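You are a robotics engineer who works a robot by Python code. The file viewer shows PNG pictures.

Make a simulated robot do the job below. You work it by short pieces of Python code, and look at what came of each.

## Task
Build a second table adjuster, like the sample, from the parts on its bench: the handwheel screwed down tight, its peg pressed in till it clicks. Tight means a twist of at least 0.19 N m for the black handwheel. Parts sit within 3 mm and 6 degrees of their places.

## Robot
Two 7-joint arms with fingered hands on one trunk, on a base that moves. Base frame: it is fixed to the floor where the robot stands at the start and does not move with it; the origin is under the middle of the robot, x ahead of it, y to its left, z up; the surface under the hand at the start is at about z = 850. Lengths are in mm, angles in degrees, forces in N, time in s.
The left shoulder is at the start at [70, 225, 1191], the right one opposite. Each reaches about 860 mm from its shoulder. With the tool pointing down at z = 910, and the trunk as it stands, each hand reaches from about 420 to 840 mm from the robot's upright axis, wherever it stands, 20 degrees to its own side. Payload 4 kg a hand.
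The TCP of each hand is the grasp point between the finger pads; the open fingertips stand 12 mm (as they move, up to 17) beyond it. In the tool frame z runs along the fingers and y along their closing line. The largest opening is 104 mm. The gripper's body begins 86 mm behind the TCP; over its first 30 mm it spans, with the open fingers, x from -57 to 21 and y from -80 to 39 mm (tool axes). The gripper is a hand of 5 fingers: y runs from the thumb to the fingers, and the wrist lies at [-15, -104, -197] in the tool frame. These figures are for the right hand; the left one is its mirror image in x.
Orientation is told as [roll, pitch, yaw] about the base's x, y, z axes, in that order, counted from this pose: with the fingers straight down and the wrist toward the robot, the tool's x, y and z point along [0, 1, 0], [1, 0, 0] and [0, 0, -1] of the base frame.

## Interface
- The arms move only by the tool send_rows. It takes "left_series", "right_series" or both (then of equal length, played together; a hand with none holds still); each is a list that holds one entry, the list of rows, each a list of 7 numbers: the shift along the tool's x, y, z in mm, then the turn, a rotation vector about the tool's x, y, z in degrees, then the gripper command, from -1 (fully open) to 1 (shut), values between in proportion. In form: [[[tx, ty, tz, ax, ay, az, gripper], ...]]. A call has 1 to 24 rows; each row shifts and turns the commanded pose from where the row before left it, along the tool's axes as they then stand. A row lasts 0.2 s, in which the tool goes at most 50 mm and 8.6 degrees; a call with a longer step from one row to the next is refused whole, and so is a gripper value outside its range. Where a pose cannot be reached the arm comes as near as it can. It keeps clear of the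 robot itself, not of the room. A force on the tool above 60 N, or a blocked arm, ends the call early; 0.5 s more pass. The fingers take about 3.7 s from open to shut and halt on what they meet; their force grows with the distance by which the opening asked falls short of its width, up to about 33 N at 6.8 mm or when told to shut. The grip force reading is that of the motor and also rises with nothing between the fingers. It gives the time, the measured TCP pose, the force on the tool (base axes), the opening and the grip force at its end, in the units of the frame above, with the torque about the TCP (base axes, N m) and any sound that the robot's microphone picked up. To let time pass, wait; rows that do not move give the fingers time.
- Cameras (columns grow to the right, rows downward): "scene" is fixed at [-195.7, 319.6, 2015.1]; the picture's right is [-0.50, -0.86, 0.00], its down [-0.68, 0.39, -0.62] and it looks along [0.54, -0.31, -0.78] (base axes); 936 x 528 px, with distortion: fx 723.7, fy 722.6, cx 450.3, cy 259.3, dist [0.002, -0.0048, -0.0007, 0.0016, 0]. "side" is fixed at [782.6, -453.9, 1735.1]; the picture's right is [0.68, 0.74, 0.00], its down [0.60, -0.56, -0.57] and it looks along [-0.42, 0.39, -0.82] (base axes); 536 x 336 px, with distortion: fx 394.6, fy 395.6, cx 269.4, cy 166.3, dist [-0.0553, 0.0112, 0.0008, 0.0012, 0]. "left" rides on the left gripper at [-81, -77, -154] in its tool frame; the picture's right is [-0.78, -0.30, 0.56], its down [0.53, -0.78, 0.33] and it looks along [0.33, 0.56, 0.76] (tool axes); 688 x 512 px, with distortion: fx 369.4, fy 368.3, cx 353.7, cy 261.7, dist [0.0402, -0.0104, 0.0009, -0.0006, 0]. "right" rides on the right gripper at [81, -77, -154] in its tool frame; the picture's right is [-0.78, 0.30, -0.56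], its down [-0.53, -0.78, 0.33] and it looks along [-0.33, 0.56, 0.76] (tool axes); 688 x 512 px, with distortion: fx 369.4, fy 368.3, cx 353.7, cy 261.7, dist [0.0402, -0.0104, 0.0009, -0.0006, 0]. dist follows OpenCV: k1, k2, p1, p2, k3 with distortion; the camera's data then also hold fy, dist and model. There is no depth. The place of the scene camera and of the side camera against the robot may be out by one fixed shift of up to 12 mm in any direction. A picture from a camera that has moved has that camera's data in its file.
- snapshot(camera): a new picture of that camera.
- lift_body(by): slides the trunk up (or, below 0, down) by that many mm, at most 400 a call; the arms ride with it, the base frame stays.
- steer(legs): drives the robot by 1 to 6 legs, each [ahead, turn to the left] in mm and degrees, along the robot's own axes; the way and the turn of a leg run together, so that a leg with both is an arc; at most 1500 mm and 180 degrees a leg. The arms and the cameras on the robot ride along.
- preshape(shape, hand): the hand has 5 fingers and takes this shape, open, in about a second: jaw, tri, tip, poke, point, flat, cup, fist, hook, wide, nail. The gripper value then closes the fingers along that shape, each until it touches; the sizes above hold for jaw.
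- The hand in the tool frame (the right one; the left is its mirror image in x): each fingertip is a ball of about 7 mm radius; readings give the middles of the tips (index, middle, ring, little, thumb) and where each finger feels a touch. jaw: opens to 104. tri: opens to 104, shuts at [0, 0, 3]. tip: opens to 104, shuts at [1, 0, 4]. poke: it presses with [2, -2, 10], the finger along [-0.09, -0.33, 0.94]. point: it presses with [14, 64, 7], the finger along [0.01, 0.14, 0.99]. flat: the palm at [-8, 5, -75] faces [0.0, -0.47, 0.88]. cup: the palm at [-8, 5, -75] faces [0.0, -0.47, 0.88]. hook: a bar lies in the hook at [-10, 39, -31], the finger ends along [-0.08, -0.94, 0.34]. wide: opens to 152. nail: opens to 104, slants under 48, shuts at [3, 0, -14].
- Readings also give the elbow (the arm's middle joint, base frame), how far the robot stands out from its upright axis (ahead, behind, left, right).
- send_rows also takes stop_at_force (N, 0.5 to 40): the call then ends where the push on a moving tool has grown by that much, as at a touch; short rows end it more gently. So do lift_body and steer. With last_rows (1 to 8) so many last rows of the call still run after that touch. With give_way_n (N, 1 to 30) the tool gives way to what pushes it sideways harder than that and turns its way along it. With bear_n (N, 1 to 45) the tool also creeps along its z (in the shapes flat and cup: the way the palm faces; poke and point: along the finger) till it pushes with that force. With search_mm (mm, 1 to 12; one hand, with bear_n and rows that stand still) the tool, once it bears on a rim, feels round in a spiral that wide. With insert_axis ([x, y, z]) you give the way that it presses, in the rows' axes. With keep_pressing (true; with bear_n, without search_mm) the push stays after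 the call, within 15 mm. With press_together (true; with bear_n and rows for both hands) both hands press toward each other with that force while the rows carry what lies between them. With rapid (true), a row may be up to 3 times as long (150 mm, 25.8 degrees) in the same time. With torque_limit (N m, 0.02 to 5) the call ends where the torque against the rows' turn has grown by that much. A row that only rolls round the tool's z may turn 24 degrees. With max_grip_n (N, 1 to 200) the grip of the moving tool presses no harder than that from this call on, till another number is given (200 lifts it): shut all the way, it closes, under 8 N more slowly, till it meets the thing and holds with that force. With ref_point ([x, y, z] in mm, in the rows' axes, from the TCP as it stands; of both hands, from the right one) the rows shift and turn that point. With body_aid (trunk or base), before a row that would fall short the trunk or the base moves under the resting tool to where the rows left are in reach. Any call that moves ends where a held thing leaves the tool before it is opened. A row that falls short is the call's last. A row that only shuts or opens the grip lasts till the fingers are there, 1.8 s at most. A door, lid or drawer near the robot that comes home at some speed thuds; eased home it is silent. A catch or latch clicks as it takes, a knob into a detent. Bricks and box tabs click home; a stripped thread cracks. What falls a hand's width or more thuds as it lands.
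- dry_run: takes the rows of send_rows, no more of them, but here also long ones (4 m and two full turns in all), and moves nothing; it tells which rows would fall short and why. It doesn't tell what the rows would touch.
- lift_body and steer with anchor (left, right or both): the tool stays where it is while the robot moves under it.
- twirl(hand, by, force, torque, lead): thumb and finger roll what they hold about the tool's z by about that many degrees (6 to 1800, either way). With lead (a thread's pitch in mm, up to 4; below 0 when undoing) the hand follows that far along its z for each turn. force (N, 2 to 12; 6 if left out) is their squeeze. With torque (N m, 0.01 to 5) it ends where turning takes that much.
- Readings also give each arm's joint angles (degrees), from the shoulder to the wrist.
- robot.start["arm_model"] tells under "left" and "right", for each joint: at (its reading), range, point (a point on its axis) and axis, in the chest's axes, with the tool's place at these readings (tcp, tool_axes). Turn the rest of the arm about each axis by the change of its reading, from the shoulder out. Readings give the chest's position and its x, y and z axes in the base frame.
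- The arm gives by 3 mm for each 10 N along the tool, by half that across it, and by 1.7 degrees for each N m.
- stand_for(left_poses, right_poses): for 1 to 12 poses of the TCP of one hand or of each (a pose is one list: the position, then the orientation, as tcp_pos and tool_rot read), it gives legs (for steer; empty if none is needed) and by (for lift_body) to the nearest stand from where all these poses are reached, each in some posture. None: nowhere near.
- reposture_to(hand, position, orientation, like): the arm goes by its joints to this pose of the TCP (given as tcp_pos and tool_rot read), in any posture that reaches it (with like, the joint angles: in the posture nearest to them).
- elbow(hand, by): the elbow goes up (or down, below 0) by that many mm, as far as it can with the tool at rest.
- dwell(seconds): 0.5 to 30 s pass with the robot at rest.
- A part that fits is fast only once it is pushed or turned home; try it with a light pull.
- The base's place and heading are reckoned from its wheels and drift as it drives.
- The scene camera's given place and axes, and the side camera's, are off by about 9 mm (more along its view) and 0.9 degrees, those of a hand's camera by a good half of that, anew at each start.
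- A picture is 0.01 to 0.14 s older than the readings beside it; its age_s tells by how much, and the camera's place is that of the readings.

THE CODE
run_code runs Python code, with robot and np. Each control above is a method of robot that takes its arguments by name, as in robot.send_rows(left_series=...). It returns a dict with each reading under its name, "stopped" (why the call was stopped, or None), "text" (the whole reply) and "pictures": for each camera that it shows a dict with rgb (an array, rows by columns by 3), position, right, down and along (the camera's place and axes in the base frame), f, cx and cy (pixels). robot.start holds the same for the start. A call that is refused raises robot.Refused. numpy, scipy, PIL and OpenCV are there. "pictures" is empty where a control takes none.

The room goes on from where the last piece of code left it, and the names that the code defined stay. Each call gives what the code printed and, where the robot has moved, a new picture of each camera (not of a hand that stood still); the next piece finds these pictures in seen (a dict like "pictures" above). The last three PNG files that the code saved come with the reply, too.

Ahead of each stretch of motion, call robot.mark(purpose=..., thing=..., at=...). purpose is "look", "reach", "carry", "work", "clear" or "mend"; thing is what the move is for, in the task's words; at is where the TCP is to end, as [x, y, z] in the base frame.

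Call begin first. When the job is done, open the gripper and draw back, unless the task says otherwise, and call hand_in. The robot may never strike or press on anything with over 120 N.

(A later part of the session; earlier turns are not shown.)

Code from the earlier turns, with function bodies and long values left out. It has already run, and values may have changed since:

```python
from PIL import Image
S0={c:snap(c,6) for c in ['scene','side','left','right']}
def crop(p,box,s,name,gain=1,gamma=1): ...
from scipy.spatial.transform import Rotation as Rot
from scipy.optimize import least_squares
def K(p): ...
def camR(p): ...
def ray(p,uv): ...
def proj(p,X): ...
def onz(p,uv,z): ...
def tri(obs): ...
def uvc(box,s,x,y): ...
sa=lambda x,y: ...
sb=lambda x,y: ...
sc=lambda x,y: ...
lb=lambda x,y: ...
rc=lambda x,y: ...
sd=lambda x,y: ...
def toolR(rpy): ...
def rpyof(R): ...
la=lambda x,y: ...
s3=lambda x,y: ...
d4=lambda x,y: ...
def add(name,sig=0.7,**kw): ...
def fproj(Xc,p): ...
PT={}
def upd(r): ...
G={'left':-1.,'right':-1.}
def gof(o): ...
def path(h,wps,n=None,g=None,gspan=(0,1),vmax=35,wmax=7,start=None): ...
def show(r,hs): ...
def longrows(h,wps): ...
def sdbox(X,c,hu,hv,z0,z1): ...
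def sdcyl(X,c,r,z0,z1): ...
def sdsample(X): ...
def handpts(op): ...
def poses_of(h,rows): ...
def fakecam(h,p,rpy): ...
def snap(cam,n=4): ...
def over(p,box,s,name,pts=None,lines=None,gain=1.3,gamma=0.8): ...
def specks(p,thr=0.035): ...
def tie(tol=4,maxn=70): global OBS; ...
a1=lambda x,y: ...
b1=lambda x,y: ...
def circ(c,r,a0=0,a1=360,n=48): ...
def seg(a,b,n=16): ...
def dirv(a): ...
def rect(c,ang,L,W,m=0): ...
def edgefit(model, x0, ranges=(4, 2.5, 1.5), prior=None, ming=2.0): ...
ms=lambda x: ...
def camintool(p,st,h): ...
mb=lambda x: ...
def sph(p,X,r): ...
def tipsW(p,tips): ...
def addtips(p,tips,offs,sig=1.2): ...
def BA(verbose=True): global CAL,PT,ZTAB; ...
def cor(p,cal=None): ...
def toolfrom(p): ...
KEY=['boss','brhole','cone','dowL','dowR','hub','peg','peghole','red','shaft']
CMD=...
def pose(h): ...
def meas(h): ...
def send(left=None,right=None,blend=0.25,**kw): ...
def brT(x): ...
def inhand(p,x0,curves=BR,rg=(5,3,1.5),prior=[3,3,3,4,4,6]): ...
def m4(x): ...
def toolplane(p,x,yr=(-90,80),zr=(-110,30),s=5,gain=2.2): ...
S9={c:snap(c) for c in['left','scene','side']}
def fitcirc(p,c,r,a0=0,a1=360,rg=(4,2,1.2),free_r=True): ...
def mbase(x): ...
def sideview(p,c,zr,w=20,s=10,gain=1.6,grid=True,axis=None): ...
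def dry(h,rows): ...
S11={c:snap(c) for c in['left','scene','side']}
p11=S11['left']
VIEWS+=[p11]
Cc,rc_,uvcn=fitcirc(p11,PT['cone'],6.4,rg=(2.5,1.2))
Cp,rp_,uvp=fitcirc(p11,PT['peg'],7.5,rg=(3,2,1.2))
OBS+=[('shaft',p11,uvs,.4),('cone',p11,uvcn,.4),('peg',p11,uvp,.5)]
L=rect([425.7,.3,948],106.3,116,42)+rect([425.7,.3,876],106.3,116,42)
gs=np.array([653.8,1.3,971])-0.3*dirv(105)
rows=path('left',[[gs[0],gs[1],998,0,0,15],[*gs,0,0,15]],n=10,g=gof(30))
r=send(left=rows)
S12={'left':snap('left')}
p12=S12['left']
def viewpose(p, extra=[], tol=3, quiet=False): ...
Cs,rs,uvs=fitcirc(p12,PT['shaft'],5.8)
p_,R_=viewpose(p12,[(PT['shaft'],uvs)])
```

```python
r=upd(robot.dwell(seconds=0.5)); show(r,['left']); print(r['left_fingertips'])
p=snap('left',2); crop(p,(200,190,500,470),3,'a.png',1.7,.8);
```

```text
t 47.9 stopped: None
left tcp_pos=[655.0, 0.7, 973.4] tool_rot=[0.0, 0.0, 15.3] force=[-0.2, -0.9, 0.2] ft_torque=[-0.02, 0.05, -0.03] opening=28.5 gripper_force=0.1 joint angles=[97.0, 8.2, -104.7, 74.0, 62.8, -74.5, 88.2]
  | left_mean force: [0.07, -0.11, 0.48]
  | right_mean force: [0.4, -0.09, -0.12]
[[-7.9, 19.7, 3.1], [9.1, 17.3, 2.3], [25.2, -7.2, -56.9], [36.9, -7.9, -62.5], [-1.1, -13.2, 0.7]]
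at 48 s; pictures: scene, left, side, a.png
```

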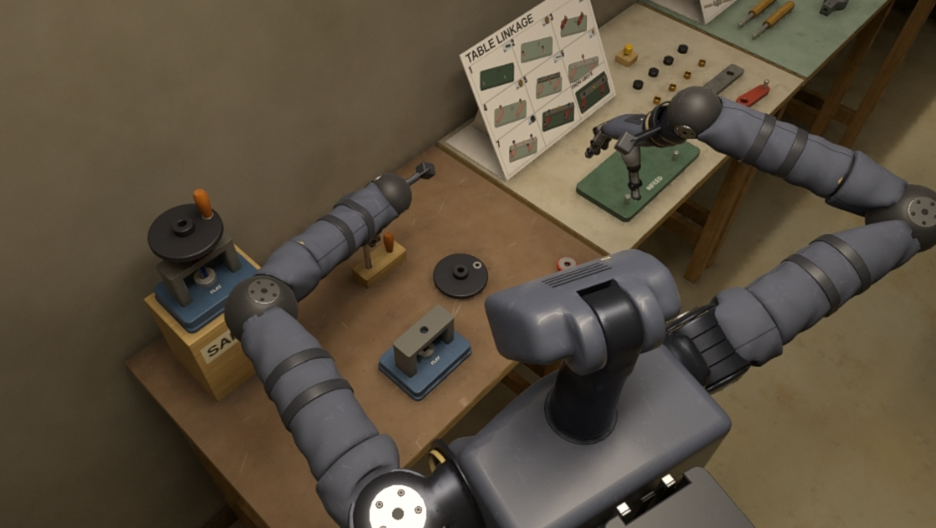

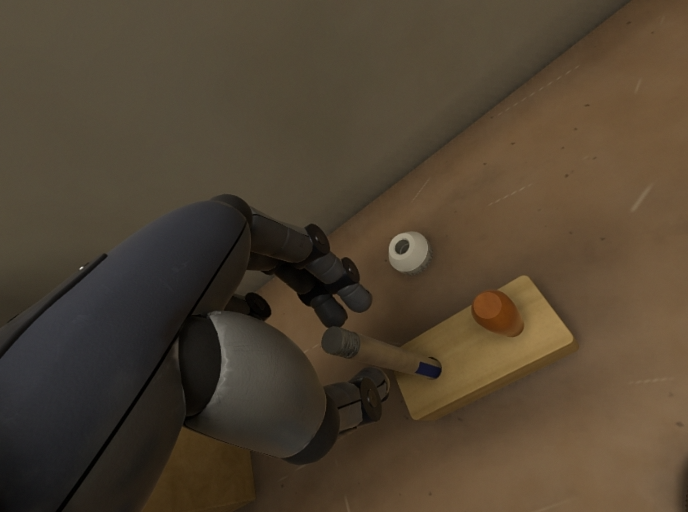

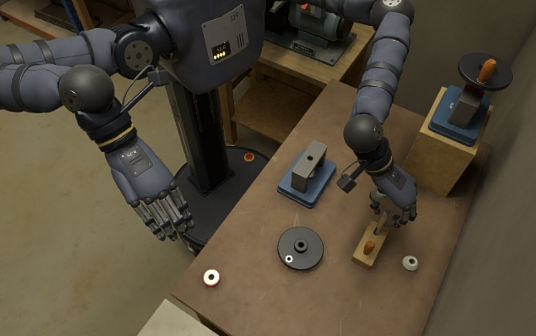

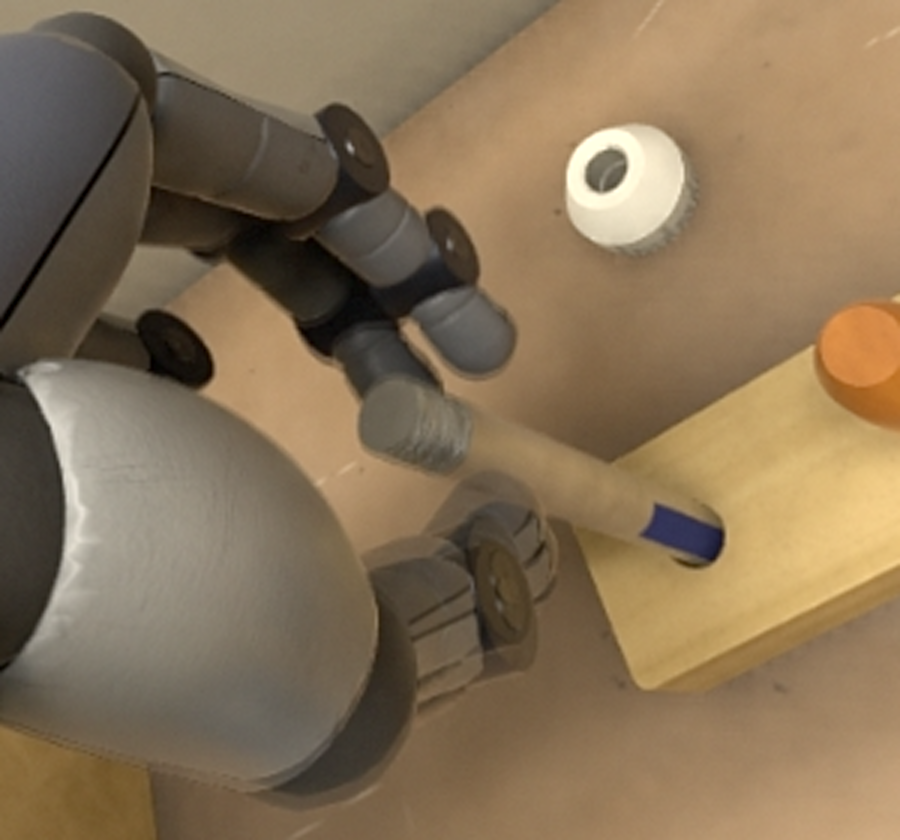

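```python
CMD['left']=(np.array([654.6,0.7,971.5]),np.array([0,0,15.2]))
r=send(left=[[0,0,0,0,0,0,1]],max_grip_n=15,blend=0.2); print(r['left_fingertips'])
ps=[snap('left',1) for i in range(3)]
Image.fromarray(np.hstack([crop(p,(270,250,470,450),3,'a.png',1.7,.8) for p in ps])).save('a.png')
```

```text
left meas-cmd [0.5 0.2 1.4] [0.  0.  0.1]
t 50.3 stopped: None
left tcp_pos=[655.1, 0.9, 972.9] tool_rot=[0.0, 0.0, 15.3] force=[0.0, -0.4, 0.9] ft_torque=[0.04, -0.02, 0.02] opening=4.7 gripper_force=14.8 joint angles=[96.9, 8.2, -104.7, 74.0, 62.7, -74.5, 88.2]
  | left_mean force: [0.12, -0.12, 0.15]
  | left_touch: [[-5.6, 4.5, 4.2], [4.9, 6.6, 5.9], -, -, [-0.8, -3.0, 2.9]]
  | right_mean force: [-0.01, -0.04, 0.11]
  | left joints allow a turn about the tool's z of: [120.0, -60.0]
[[-9.5, 8.2, 4.1], [8.6, 10.3, 4.2], [25.1, -6.9, -60.5], [36.4, -7.5, -67.7], [-0.9, -8.4, 1.6]]
at 50 s; pictures: scene, left, side, a.png
```

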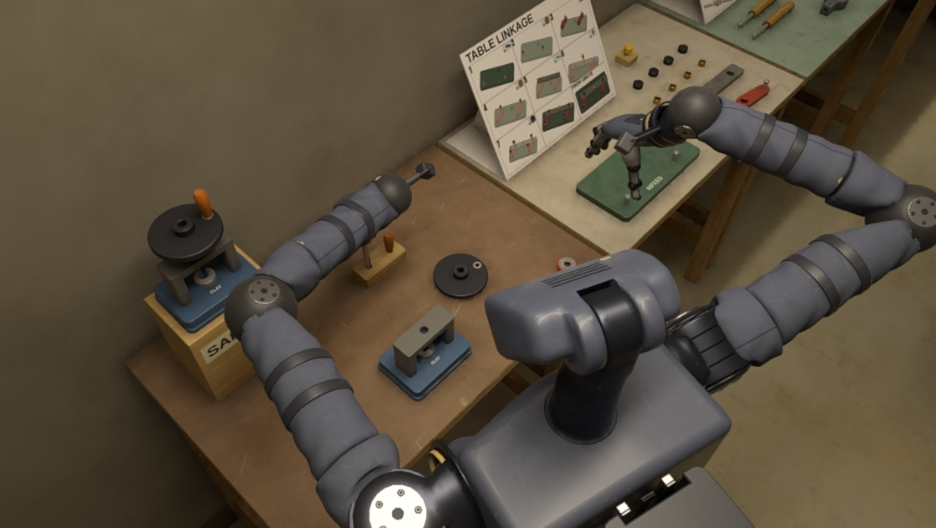

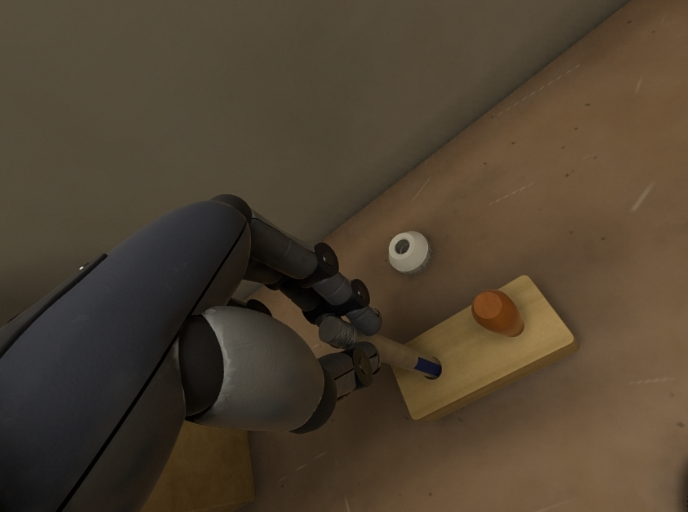

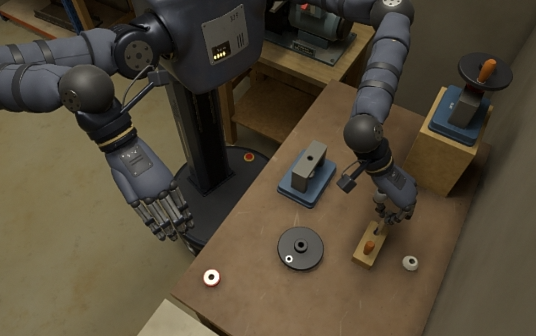

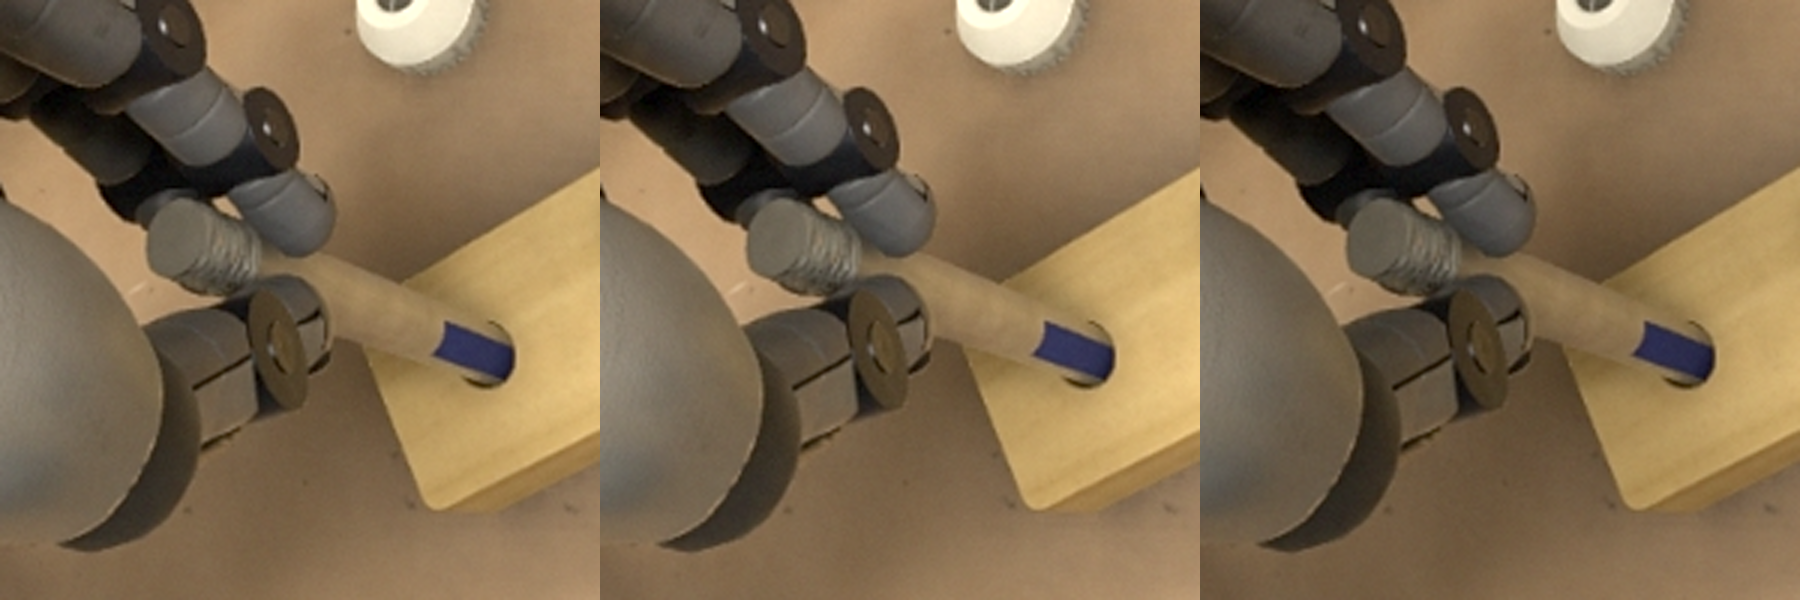

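```python
robot.mark(purpose='carry',thing='spindle',at=[425.6,0.3,981])
r=send(left=[[0,0,-d,0,0,0,1] for d in(4,7,9,10,10,8)]); print(r['left_fingertips'])
S13={c:snap(c) for c in['left','scene','side']}
Image.fromarray(np.hstack([crop(S13['left'],(280,270,480,450),4,'a.png',1.7,.8),crop(S13['side'],(360,170,420,260),8,'a.png',1.5,.8),crop(S13['scene'],(340,195,400,285),8,'a.png',1.5,.8)])).save('a.png')
```

```text
left meas-cmd [-0.6   0.16 -0.28] [0.   0.   0.08]
t 52.0 stopped: None
left tcp_pos=[654.1, 0.9, 1019.5] tool_rot=[0.0, 0.0, 15.3] force=[0.2, -0.5, -0.9] ft_torque=[0.01, 0.01, 0.02] opening=4.4 gripper_force=14.9 joint angles=[100.6, 8.8, -101.3, 74.2, 65.7, -78.2, 85.0]
  | left_touch: [[-4.7, 4.6, 5.1], [6.0, 6.8, 4.4], -, -, [-0.7, -2.2, 3.5]]
  | left joints allow a turn about the tool's z of: [120.0, -60.0]
[[-9.5, 8.2, 4.1], [8.6, 10.3, 4.2], [25.2, -4.9, -64.9], [36.4, -5.3, -69.8], [-0.2, -7.8, 2.0]]
at 52 s; pictures: scene, left, side, a.png
```

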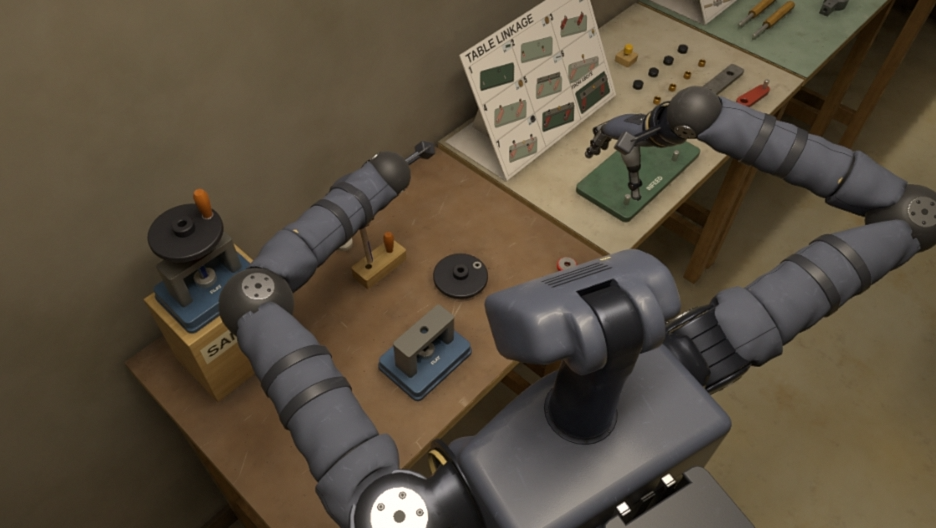

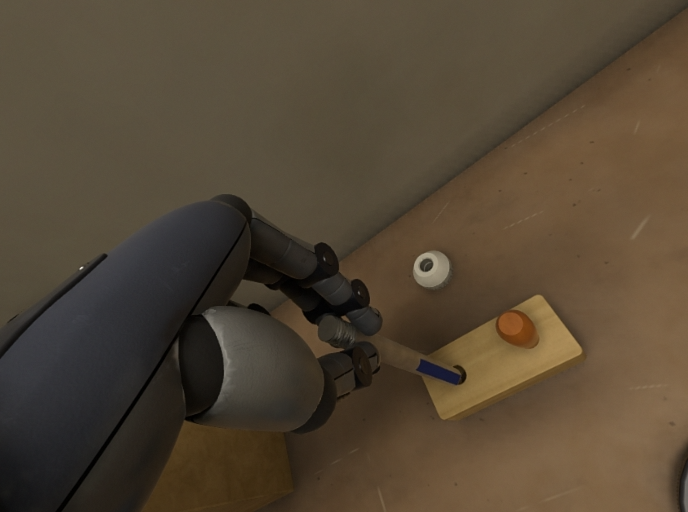

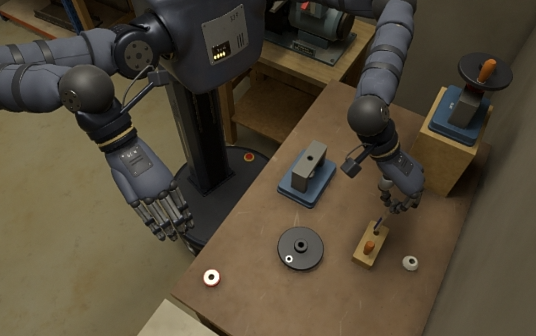

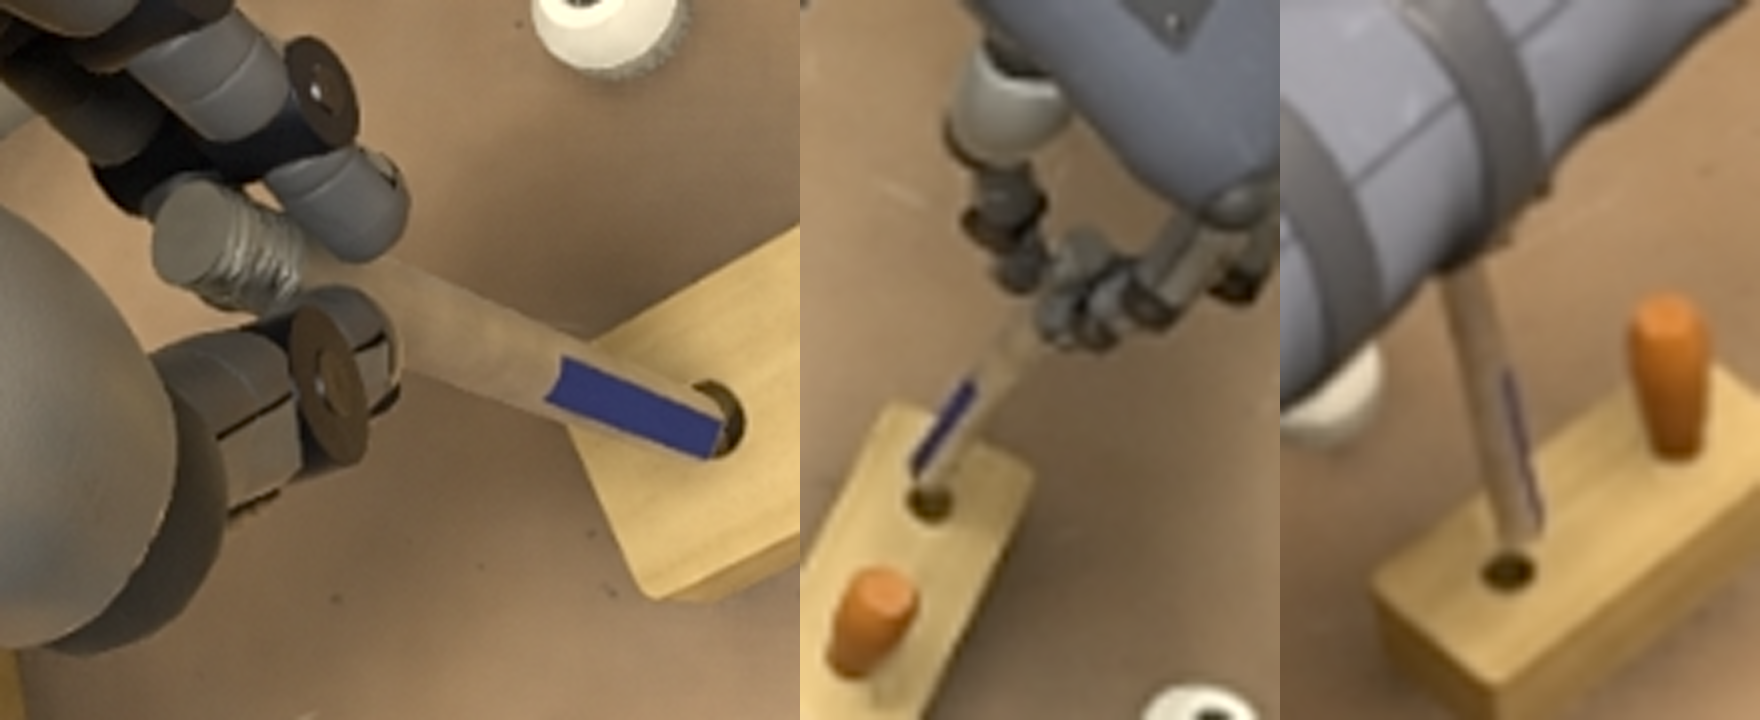

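```python
p13=S13['left']; p_,R_=viewpose(p13)
f1=tri([(cor(p13),uvc((280,270),4,716,440)),(cor(S13['side']),uvc((360,170),8,917-800,472)),(cor(S13['scene']),uvc((340,195),8,1539-1280,530))]); print(f1)
def shaftgeo(x,p_,R_):
    # x: top(3) in the tool, tilt(2) deg, flat azimuth in the tool, length
    Rs=R_@Rot.from_rotvec(np.radians([x[3],x[4],0])).as_matrix(); top=p_+R_@x[:3]; ax=Rs[:,2]
    n=Rs@dirv(x[5]); return top,ax,n,np.cross(ax,n)
def sil(p,top,ax,r,s0,s1,n=14):
    d=top-cor(p)['position']; e=np.cross(d,ax); e/=np.linalg.norm(e)
    return [(p,seg(top+ax*s0+k*r*e,top+ax*s1+k*r*e,n)) for k in(-1,1)]
def shaftmodel(S,p_,R_,others=('scene','side'),s_end=None):
    def m(x):
        top,ax,n,b=shaftgeo(x,p_,R_); L=x[6]; p=S['left']; t=np.linspace(0,2*np.pi,30); E=s_end or L
        out=[(p,top+5.85*(np.cos(t)[:,None]*n+np.sin(t)[:,None]*b))]+sil(p,top,ax,6.1,55,E-8)
        out+=[(p,seg(top+ax*(L-50)+4.7*n+k*3.7*b,top+ax*(E-3)+4.7*n+k*3.7*b,20)) for k in(-1,1)]
        if not s_end: out+=[(p,seg(top+ax*L+4.7*n-2.5*b,top+ax*L+4.7*n+2.5*b,8))]
        for c in others: out+=sil(S[c],top,ax,6.1,60,E-8)
        return out
    return m
m=shaftmodel(S13,p_,R_)
top0=R_.T@(onz(cor(p13),uvc((280,270),4,193,232),p_[2]+15.8)-p_); d=R_.T@(f1[0]-p_)-4.7*dirv(-130)-top0; print(top0,d)
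x0=[*top0,-np.degrees(d[1]/d[2]),np.degrees(d[0]/d[2]),-126,np.linalg.norm(d)]
xsf=edgefit(m,x0,ranges=(2,1.5,1),ming=1,prior=[1,1,1,3,3,10,3])
top,ax,n,b=shaftgeo(xsf,p_,R_); print(top,top+ax*xsf[6],ax,np.degrees(np.arctan2(n[1],n[0])))
LL=lambda c:[cv for p,cv in m(xsf) if p is S13[c]]+[top+ax*xsf[6]+6*(np.cos(np.linspace(0,6.3,30))[:,None]*n+np.sin(np.linspace(0,6.3,30))[:,None]*b)]
Image.fromarray(np.hstack([over(S13['left'],(280,270,480,450),4,'a.png',None,LL('left'),1.7,.8),over(S13['side'],(360,170,420,260),8,'a.png',None,LL('side')),over(S13['scene'],(340,195,400,285),8,'a.png',None,LL('scene'))])).save('a.png')
```

```text
view 22 [-0.08  0.38  1.02  0.03 -0.01  0.07] tool [ 654.17    1.06 1018.66] [-0.02  0.12 15.28]
(array([647.76,  -4.86, 897.77]), [[-0.7, -0.6], [-0.4, 0.0], [-0.1, -0.0]])
[  2.19   6.09 -15.81] [ -3.15  -9.98 136.72]
fit [   1.52    5.37  -17.63    4.11   -1.08 -129.69  141.06] mad 0.19 n 154
[ 658.98    3.95 1036.28] [649.66  -1.4  895.63] [-0.07 -0.04 -1.  ] -124.9640443494864
at 52 s; pictures: a.png
```

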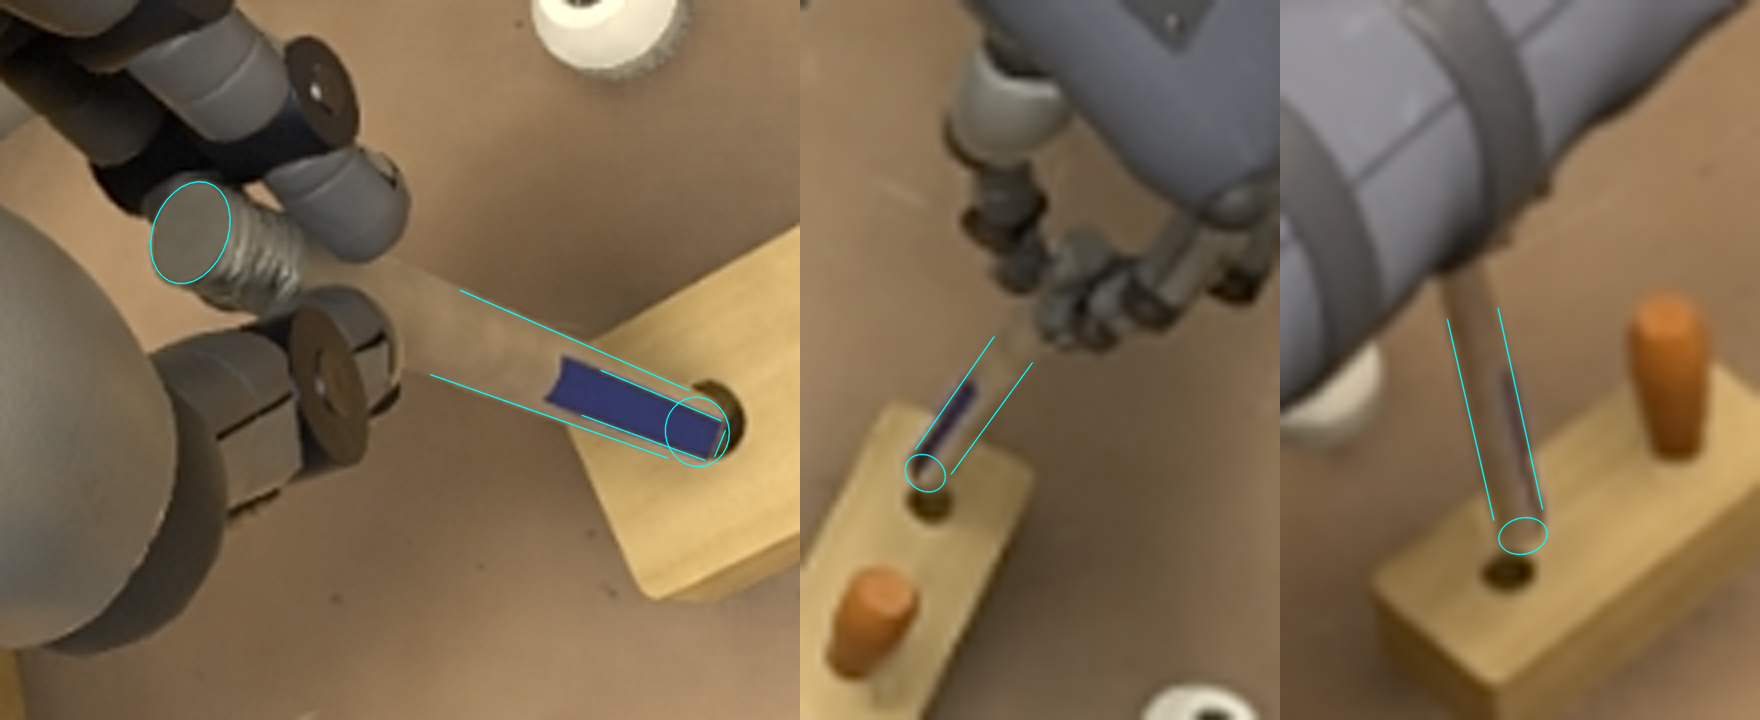

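```python
AX=np.array([425.6,0.3])
def shaft_target(x,tipz,az=-163.7,xy=None):
    top,ax,n,b=shaftgeo(x,np.zeros(3),np.eye(3)); A=np.c_[n,b,ax]; nw=dirv(az); aw=np.array([0,0,-1.]); R=np.c_[nw,np.cross(aw,nw),aw]@A.T
    return np.r_[np.r_[AX if xy is None else xy,tipz]-R@(top+ax*x[6]),rpyof(R)]
tg=shaft_target(xsf,956); print(tg)
CMD['left']=(np.array([654.3,1.0,1019.2]),np.array([0,.05,15.25]))
rows=path('left',[[615,1,1055,tg[3]*.2,tg[4]*.2,8],[510,1,1088,tg[3]*.7,tg[4]*.7,-12],tg],n=14)
dry('left',rows)
r=send(left=rows); print(r['left_fingertips'])
S14={c:snap(c) for c in['left','scene','side']}
p_,R_=viewpose(S14['left']); m=shaftmodel(S14,p_,R_)
xs14=edgefit(m,xsf,ranges=(2.5,1.5,1),ming=1,prior=[1,1,1,3,3,10,1])
top,ax,n,b=shaftgeo(xs14,p_,R_); print(top,top+ax*xs14[6],ax*100,np.degrees(np.arctan2(n[1],n[0])))
LL=lambda c:[cv for p,cv in m(xs14) if p is S14[c]]+[circ([*AX,948.4],8)]
Image.fromarray(np.hstack([over(S14['left'],(310,270,510,450),4,'a.png',None,LL('left'),1.7,.8),over(S14['side'],(285,100,345,190),8,'a.png',None,LL('side')),over(S14['scene'],(395,270,455,360),8,'a.png',None,LL('scene'))])).save('a.png')
```

```text
[ 421.38    0.83 1079.06    1.09   -4.11  -23.43]
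every row is in reach
left meas-cmd [-0.48 -0.43 -0.96] [-0.09  0.11  0.03]
t 55.3 stopped: None
left tcp_pos=[420.9, 0.4, 1078.1] tool_rot=[1.0, -4.0, -23.4] force=[-0.1, -0.1, -1.4] ft_torque=[-0.03, -0.01, 0.02] opening=3.8 gripper_force=15.2 joint angles=[111.4, 28.8, -93.5, 129.9, 67.7, -76.6, 83.1]
  | left_touch: [[-5.6, 5.6, 4.6], [5.3, 6.7, 4.2], -, -, [0.2, -2.3, 2.9]]
  | left joints allow a turn about the tool's z of: [230.0, -130.0]
[[-9.0, 7.7, 4.0], [8.6, 10.3, 4.2], [25.3, -3.5, -66.2], [37.5, -5.1, -70.5], [0.0, -8.5, 3.4]]
view 12 [ 0.13  0.11  0.39  0.05 -0.04  0.02] tool [ 420.54    1.21 1077.74] [  1.15  -3.97 -23.45]
fit [   1.71    5.    -17.29    4.07   -1.46 -129.16  139.35] mad 0.16 n 160
[ 424.56    0.95 1095.37] [424.03   0.33 956.02] [  -0.38   -0.44 -100.  ] -164.25769088733767
at 55 s; pictures: scene, left, side, a.png
```

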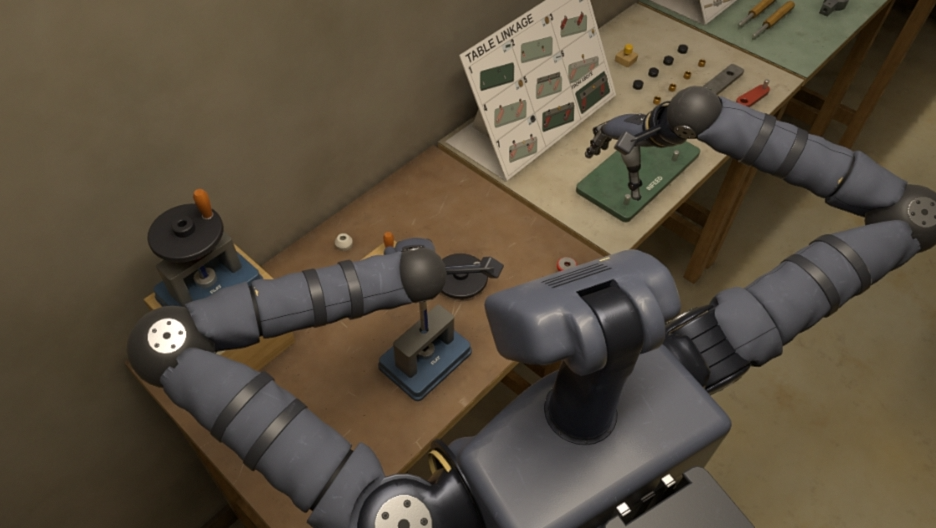

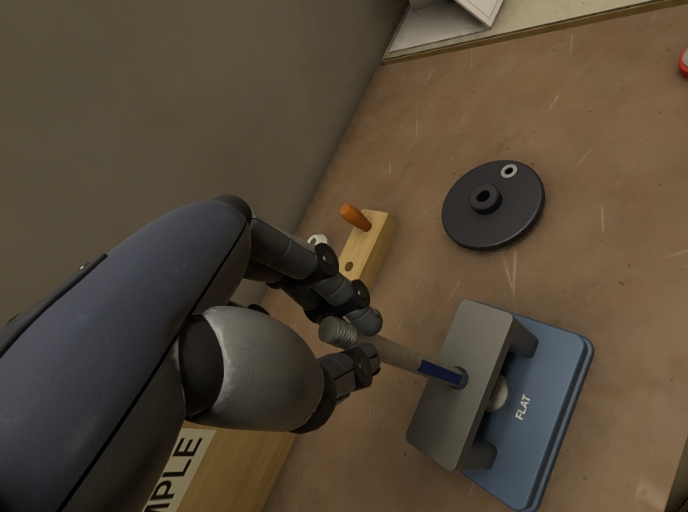

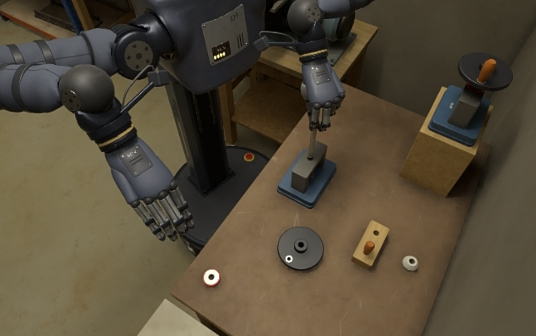

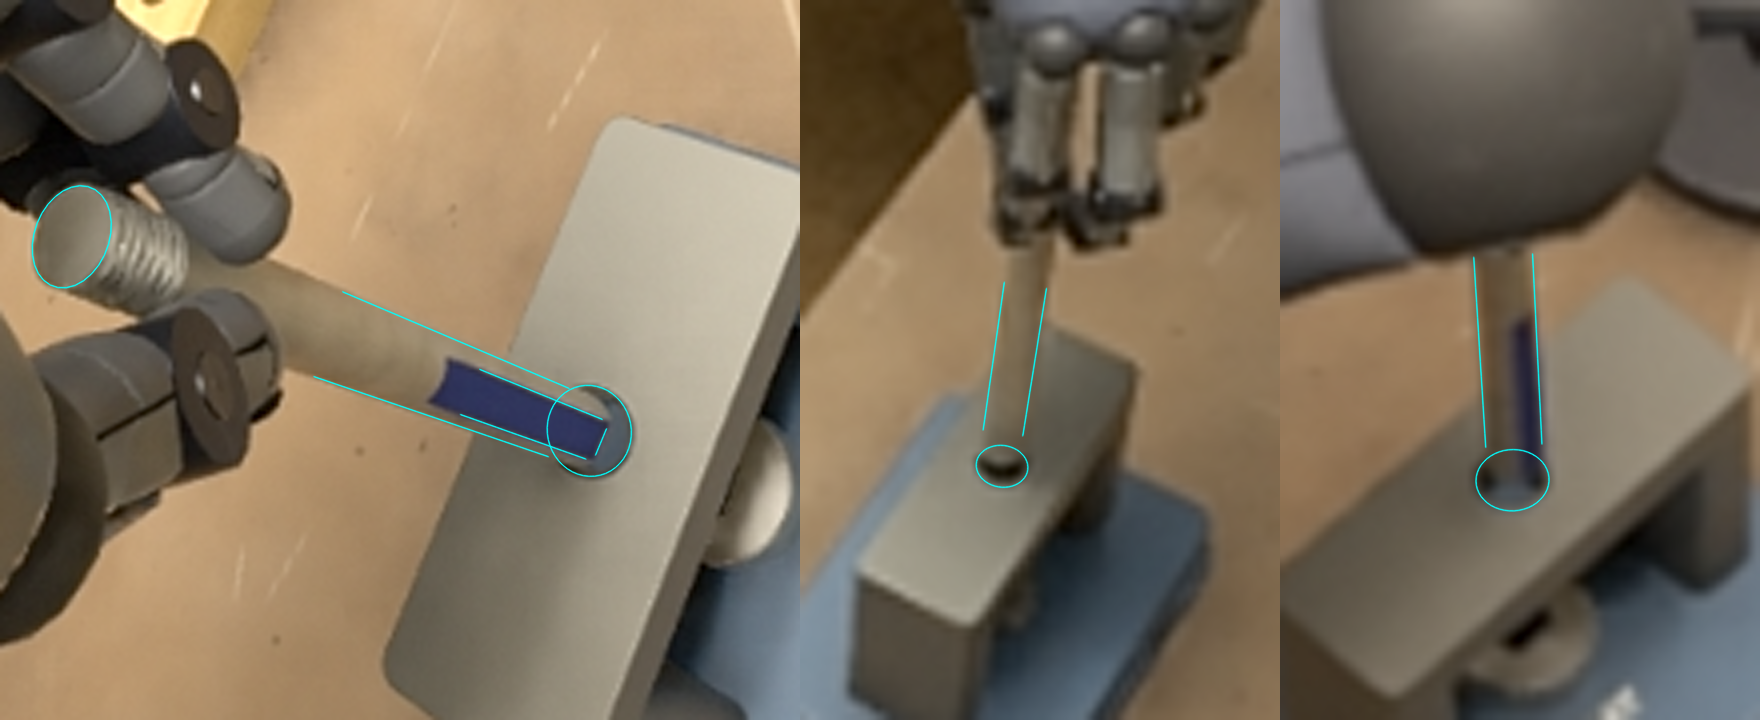

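```python
Ch,rh,_=fitcirc(S14['left'],np.r_[AX,948.4],8,110,290,rg=(1.5,1))
xbb=edgefit(lambda x:[(S14['left'],c) for c in rect([x[0],x[1],948.4],x[2],x[3],x[4],6)],[*AX,106.3,116,42],ranges=(2,1.2),ming=1)
CMD['left']=(p_,rpyof(R_))
tg=shaft_target(xs14,953,az=-163.2,xy=[425.4,0.3]); print(tg)
dn=toolR(tg[3:]).T@np.array([0,0,-1.])
rows=path('left',[tg],n=1)+[[*(d*dn),0,0,0,1] for d in[2,3,4]+[5]*10+[3,3,3,4,5,5,5,5,5,5]]
r=send(left=rows,stop_at_force=4)
top,ax,n,b=shaftgeo(xs14,meas('left')[0],toolR(meas('left')[1])); print(top,top+ax*xs14[6])
```

```text
fit [425.2    0.33   8.26] mad 0.07 n 51
fit [424.95   0.25 106.46 115.53  41.69] mad 0.12 n 63
[ 421.44    0.56 1074.71    1.47   -4.06  -22.41]
left meas-cmd [-0.94 -2.06 34.29] [ 0.13  0.06 -0.09]
t 59.6 stopped: stopped in row 19 (left hand): the force on the tool changed by as much as was asked; the commanded pose now lies on the row's line, as far along as the tool got
left tcp_pos=[420.5, -1.5, 1007.0] tool_rot=[1.6, -4.0, -22.5] force=[-1.4, 0.2, -2.2] ft_torque=[-0.02, 0.0, 0.0] opening=4.9 gripper_force=14.9 joint angles=[104.6, 26.3, -101.9, 131.5, 54.2, -75.6, 90.5]
  | left_touch: [[-3.6, 4.8, 3.4], [7.3, 7.9, 4.0], -, -, [1.5, -3.7, 3.5]]
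  | left joints allow a turn about the tool's z of: [240.0, -90.0]
  | stopped in row 19 (left hand): the force on the tool changed by as much as was asked; the commanded pose now lies on the row's line, as far along as the tool got
[ 424.46   -1.82 1024.64] [424.44  -1.46 885.29]
at 60 s; pictures: scene, left, side
```

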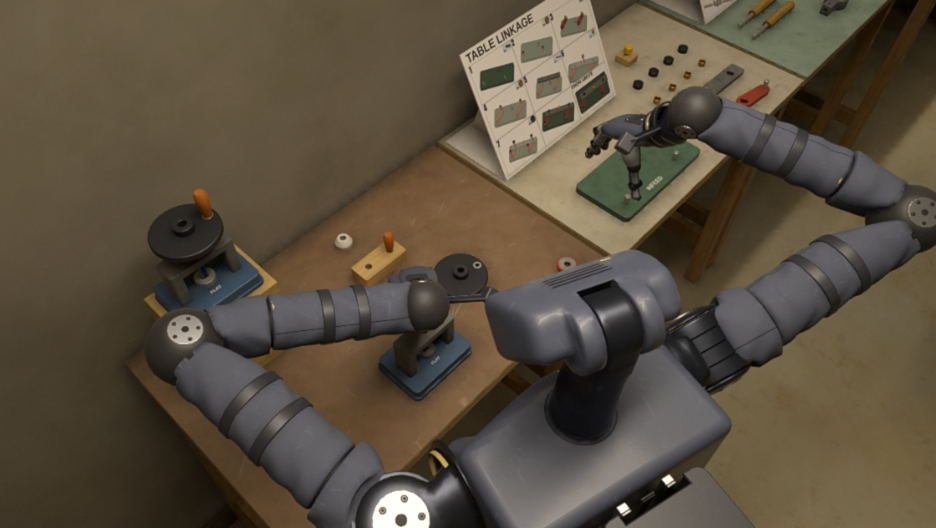

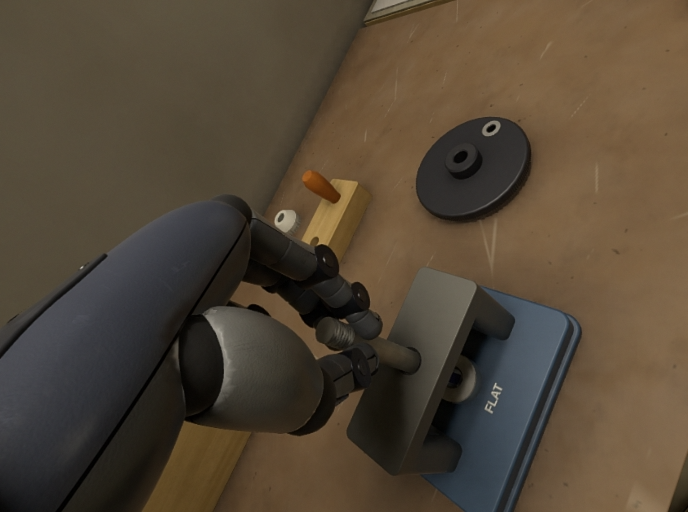

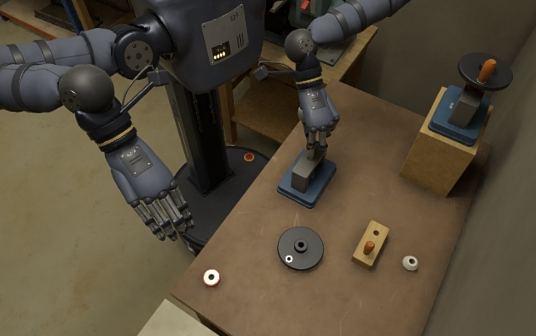

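```python
S15={c:snap(c,6) for c in['left','scene','side']}
p_,R_=viewpose(S15['left'])
top,ax,n,b=shaftgeo(xs14,p_,R_); print(top)
Ct,rt,_=fitcirc(S15['left'],top,5.85); 
nf=dirv(-163.7); bf=dirv(-73.7); c0=np.r_[425.3,.3,888.3]
L=[circ(c0,17),seg(c0+4.7*nf-3.7*bf,c0+4.7*nf+3.7*bf),seg(c0+4.7*nf-3.7*bf,c0+4.7*nf-3.7*bf+[0,0,20]),seg(c0+4.7*nf+3.7*bf,c0+4.7*nf+3.7*bf+[0,0,20])]
Image.fromarray(np.hstack([crop(S15['left'],(425,345,495,415),12,'a.png',3,.7),over(S15['left'],(425,345,495,415),12,'a.png',None,L,3,.7)])).save('a.png')
Image.fromarray(np.hstack([crop(S15['scene'],(405,325,445,365),20,'b.png',2.5,.7),over(S15['scene'],(405,325,445,365),20,'b.png',None,L,2.5,.7)])).save('b.png')
```

```text
view 11 [ 0.34  0.39  0.17 -0.02  0.04  0.06] tool [ 421.1    -0.14 1006.1 ] [  1.59  -3.95 -22.51]
[ 425.08   -0.46 1023.74]
fit [425.81   0.64   6.17] mad 0.11 n 43
at 60 s; pictures: a.png, b.png
```

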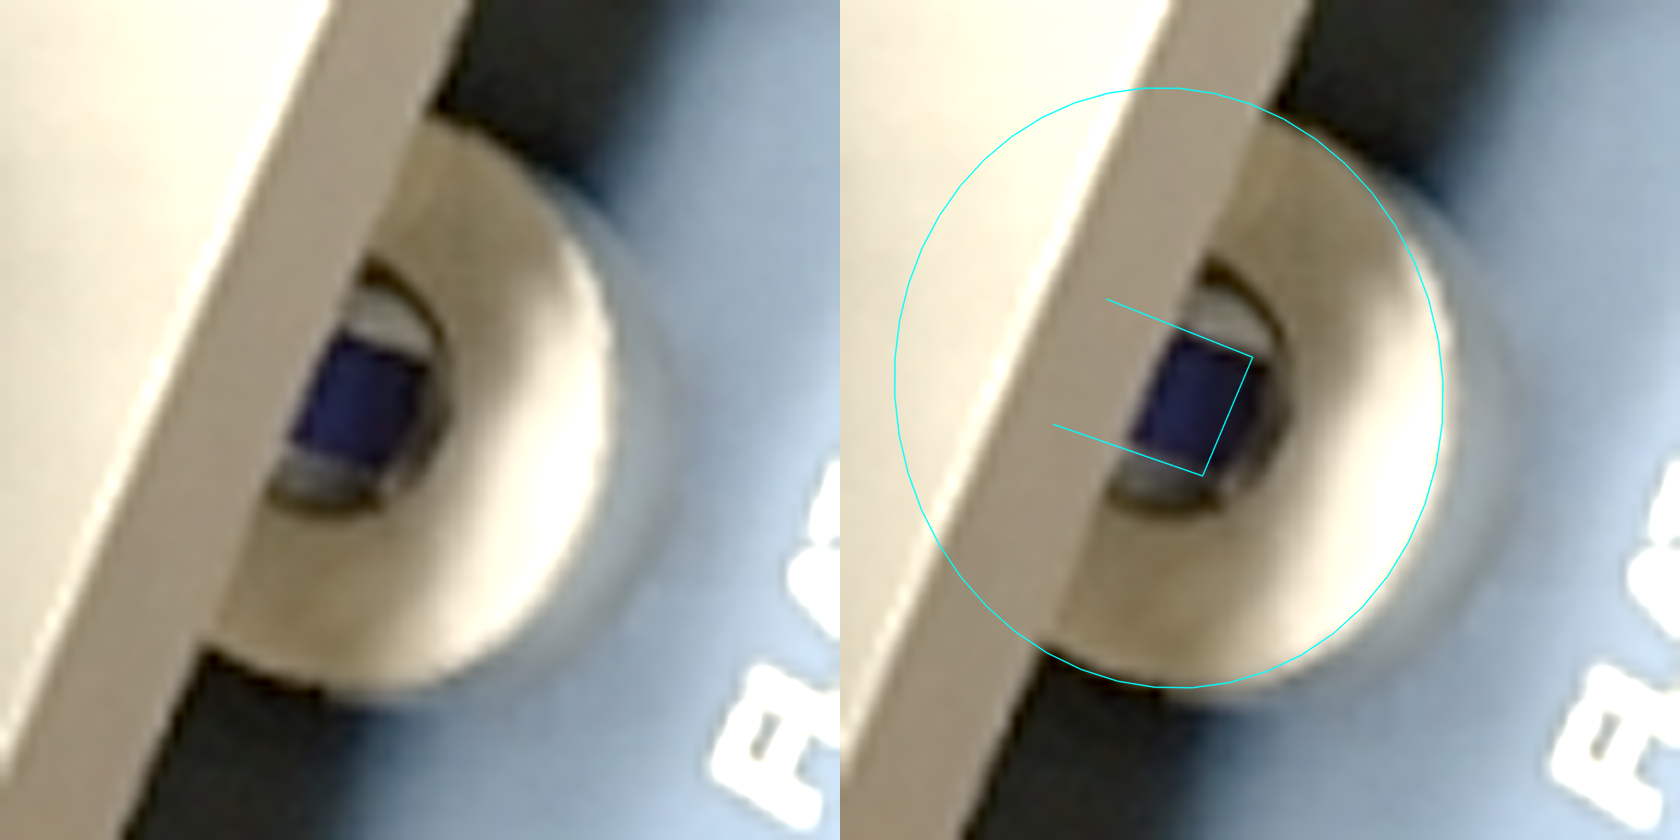

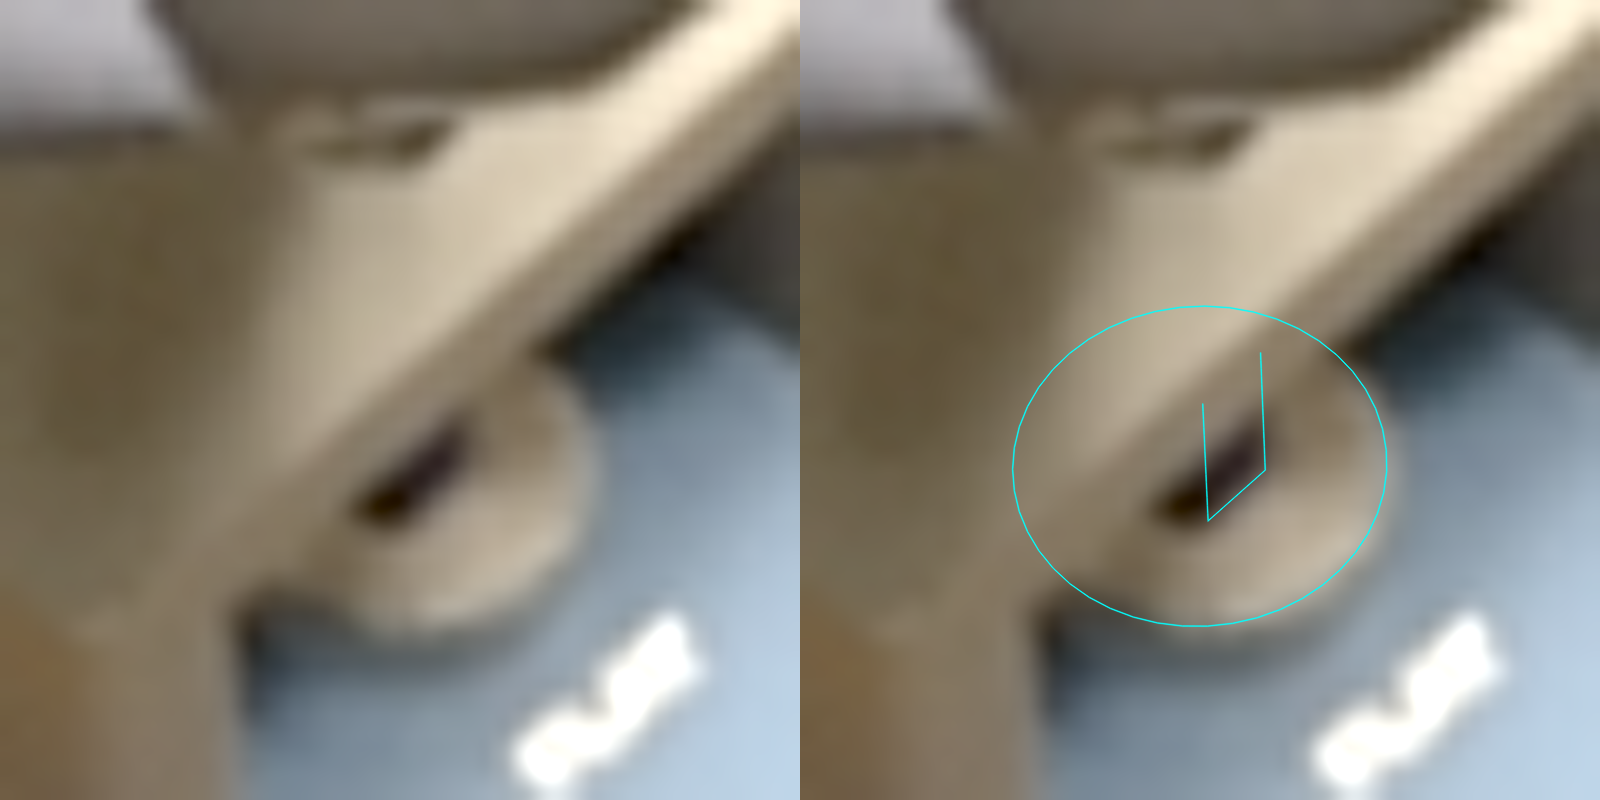

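```python
robot.mark(purpose='work',thing='spindle',at=[421,0,978])
CMD['left']=(p_,rpyof(R_))
r=send(left=[[*(d*dn),0,0,0,1] for d in[2,3]+[4]*8],stop_at_force=6)
top,ax,n,b=shaftgeo(xs14,meas('left')[0],toolR(meas('left')[1])); print(top,top+ax*xs14[6])
S16={c:snap(c) for c in['left','side']}
p_,R_=viewpose(S16['left']); top,ax,n,b=shaftgeo(xs14,p_,R_); print(top); Ct,rt,_=fitcirc(S16['left'],top,5.85)
crop(S16['left'],(280,270,480,450),4,'a.png',1.7,.8);
```

```text
left meas-cmd [ 0.84  0.13 11.7 ] [ 0.01 -0.15  0.01]
t 62.1 stopped: stopped in row 10 (left hand): the force on the tool changed by as much as was asked; the commanded pose now lies on the row's line, as far along as the tool got
left tcp_pos=[421.9, 0.1, 980.8] tool_rot=[1.6, -4.1, -22.5] force=[0.0, -1.3, -0.7] ft_torque=[-0.02, 0.0, 0.0] opening=5.4 gripper_force=15.0 joint angles=[100.8, 25.9, -104.2, 131.5, 48.7, -75.6, 91.9]
  | left_touch: [[-4.2, 4.2, 2.8], [6.8, 6.7, 3.0], -, -, [1.6, -2.6, 2.4]]
  | left joints allow a turn about the tool's z of: [240.0, -90.0]
  | stopped in row 10 (left hand): the force on the tool changed by as much as was asked; the commanded pose now lies on the row's line, as far along as the tool got
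[425.83  -0.2  998.45] [426.04   0.06 859.1 ]
view 10 [ 0.13  0.56 -0.12 -0.01 -0.1  -0.02] tool [420.91   0.14 978.96] [  1.57  -4.03 -22.52]
[424.87  -0.16 996.6 ]
fit [424.95   0.61   7.23] mad 0.17 n 37
at 62 s; pictures: scene, left, side, a.png
```

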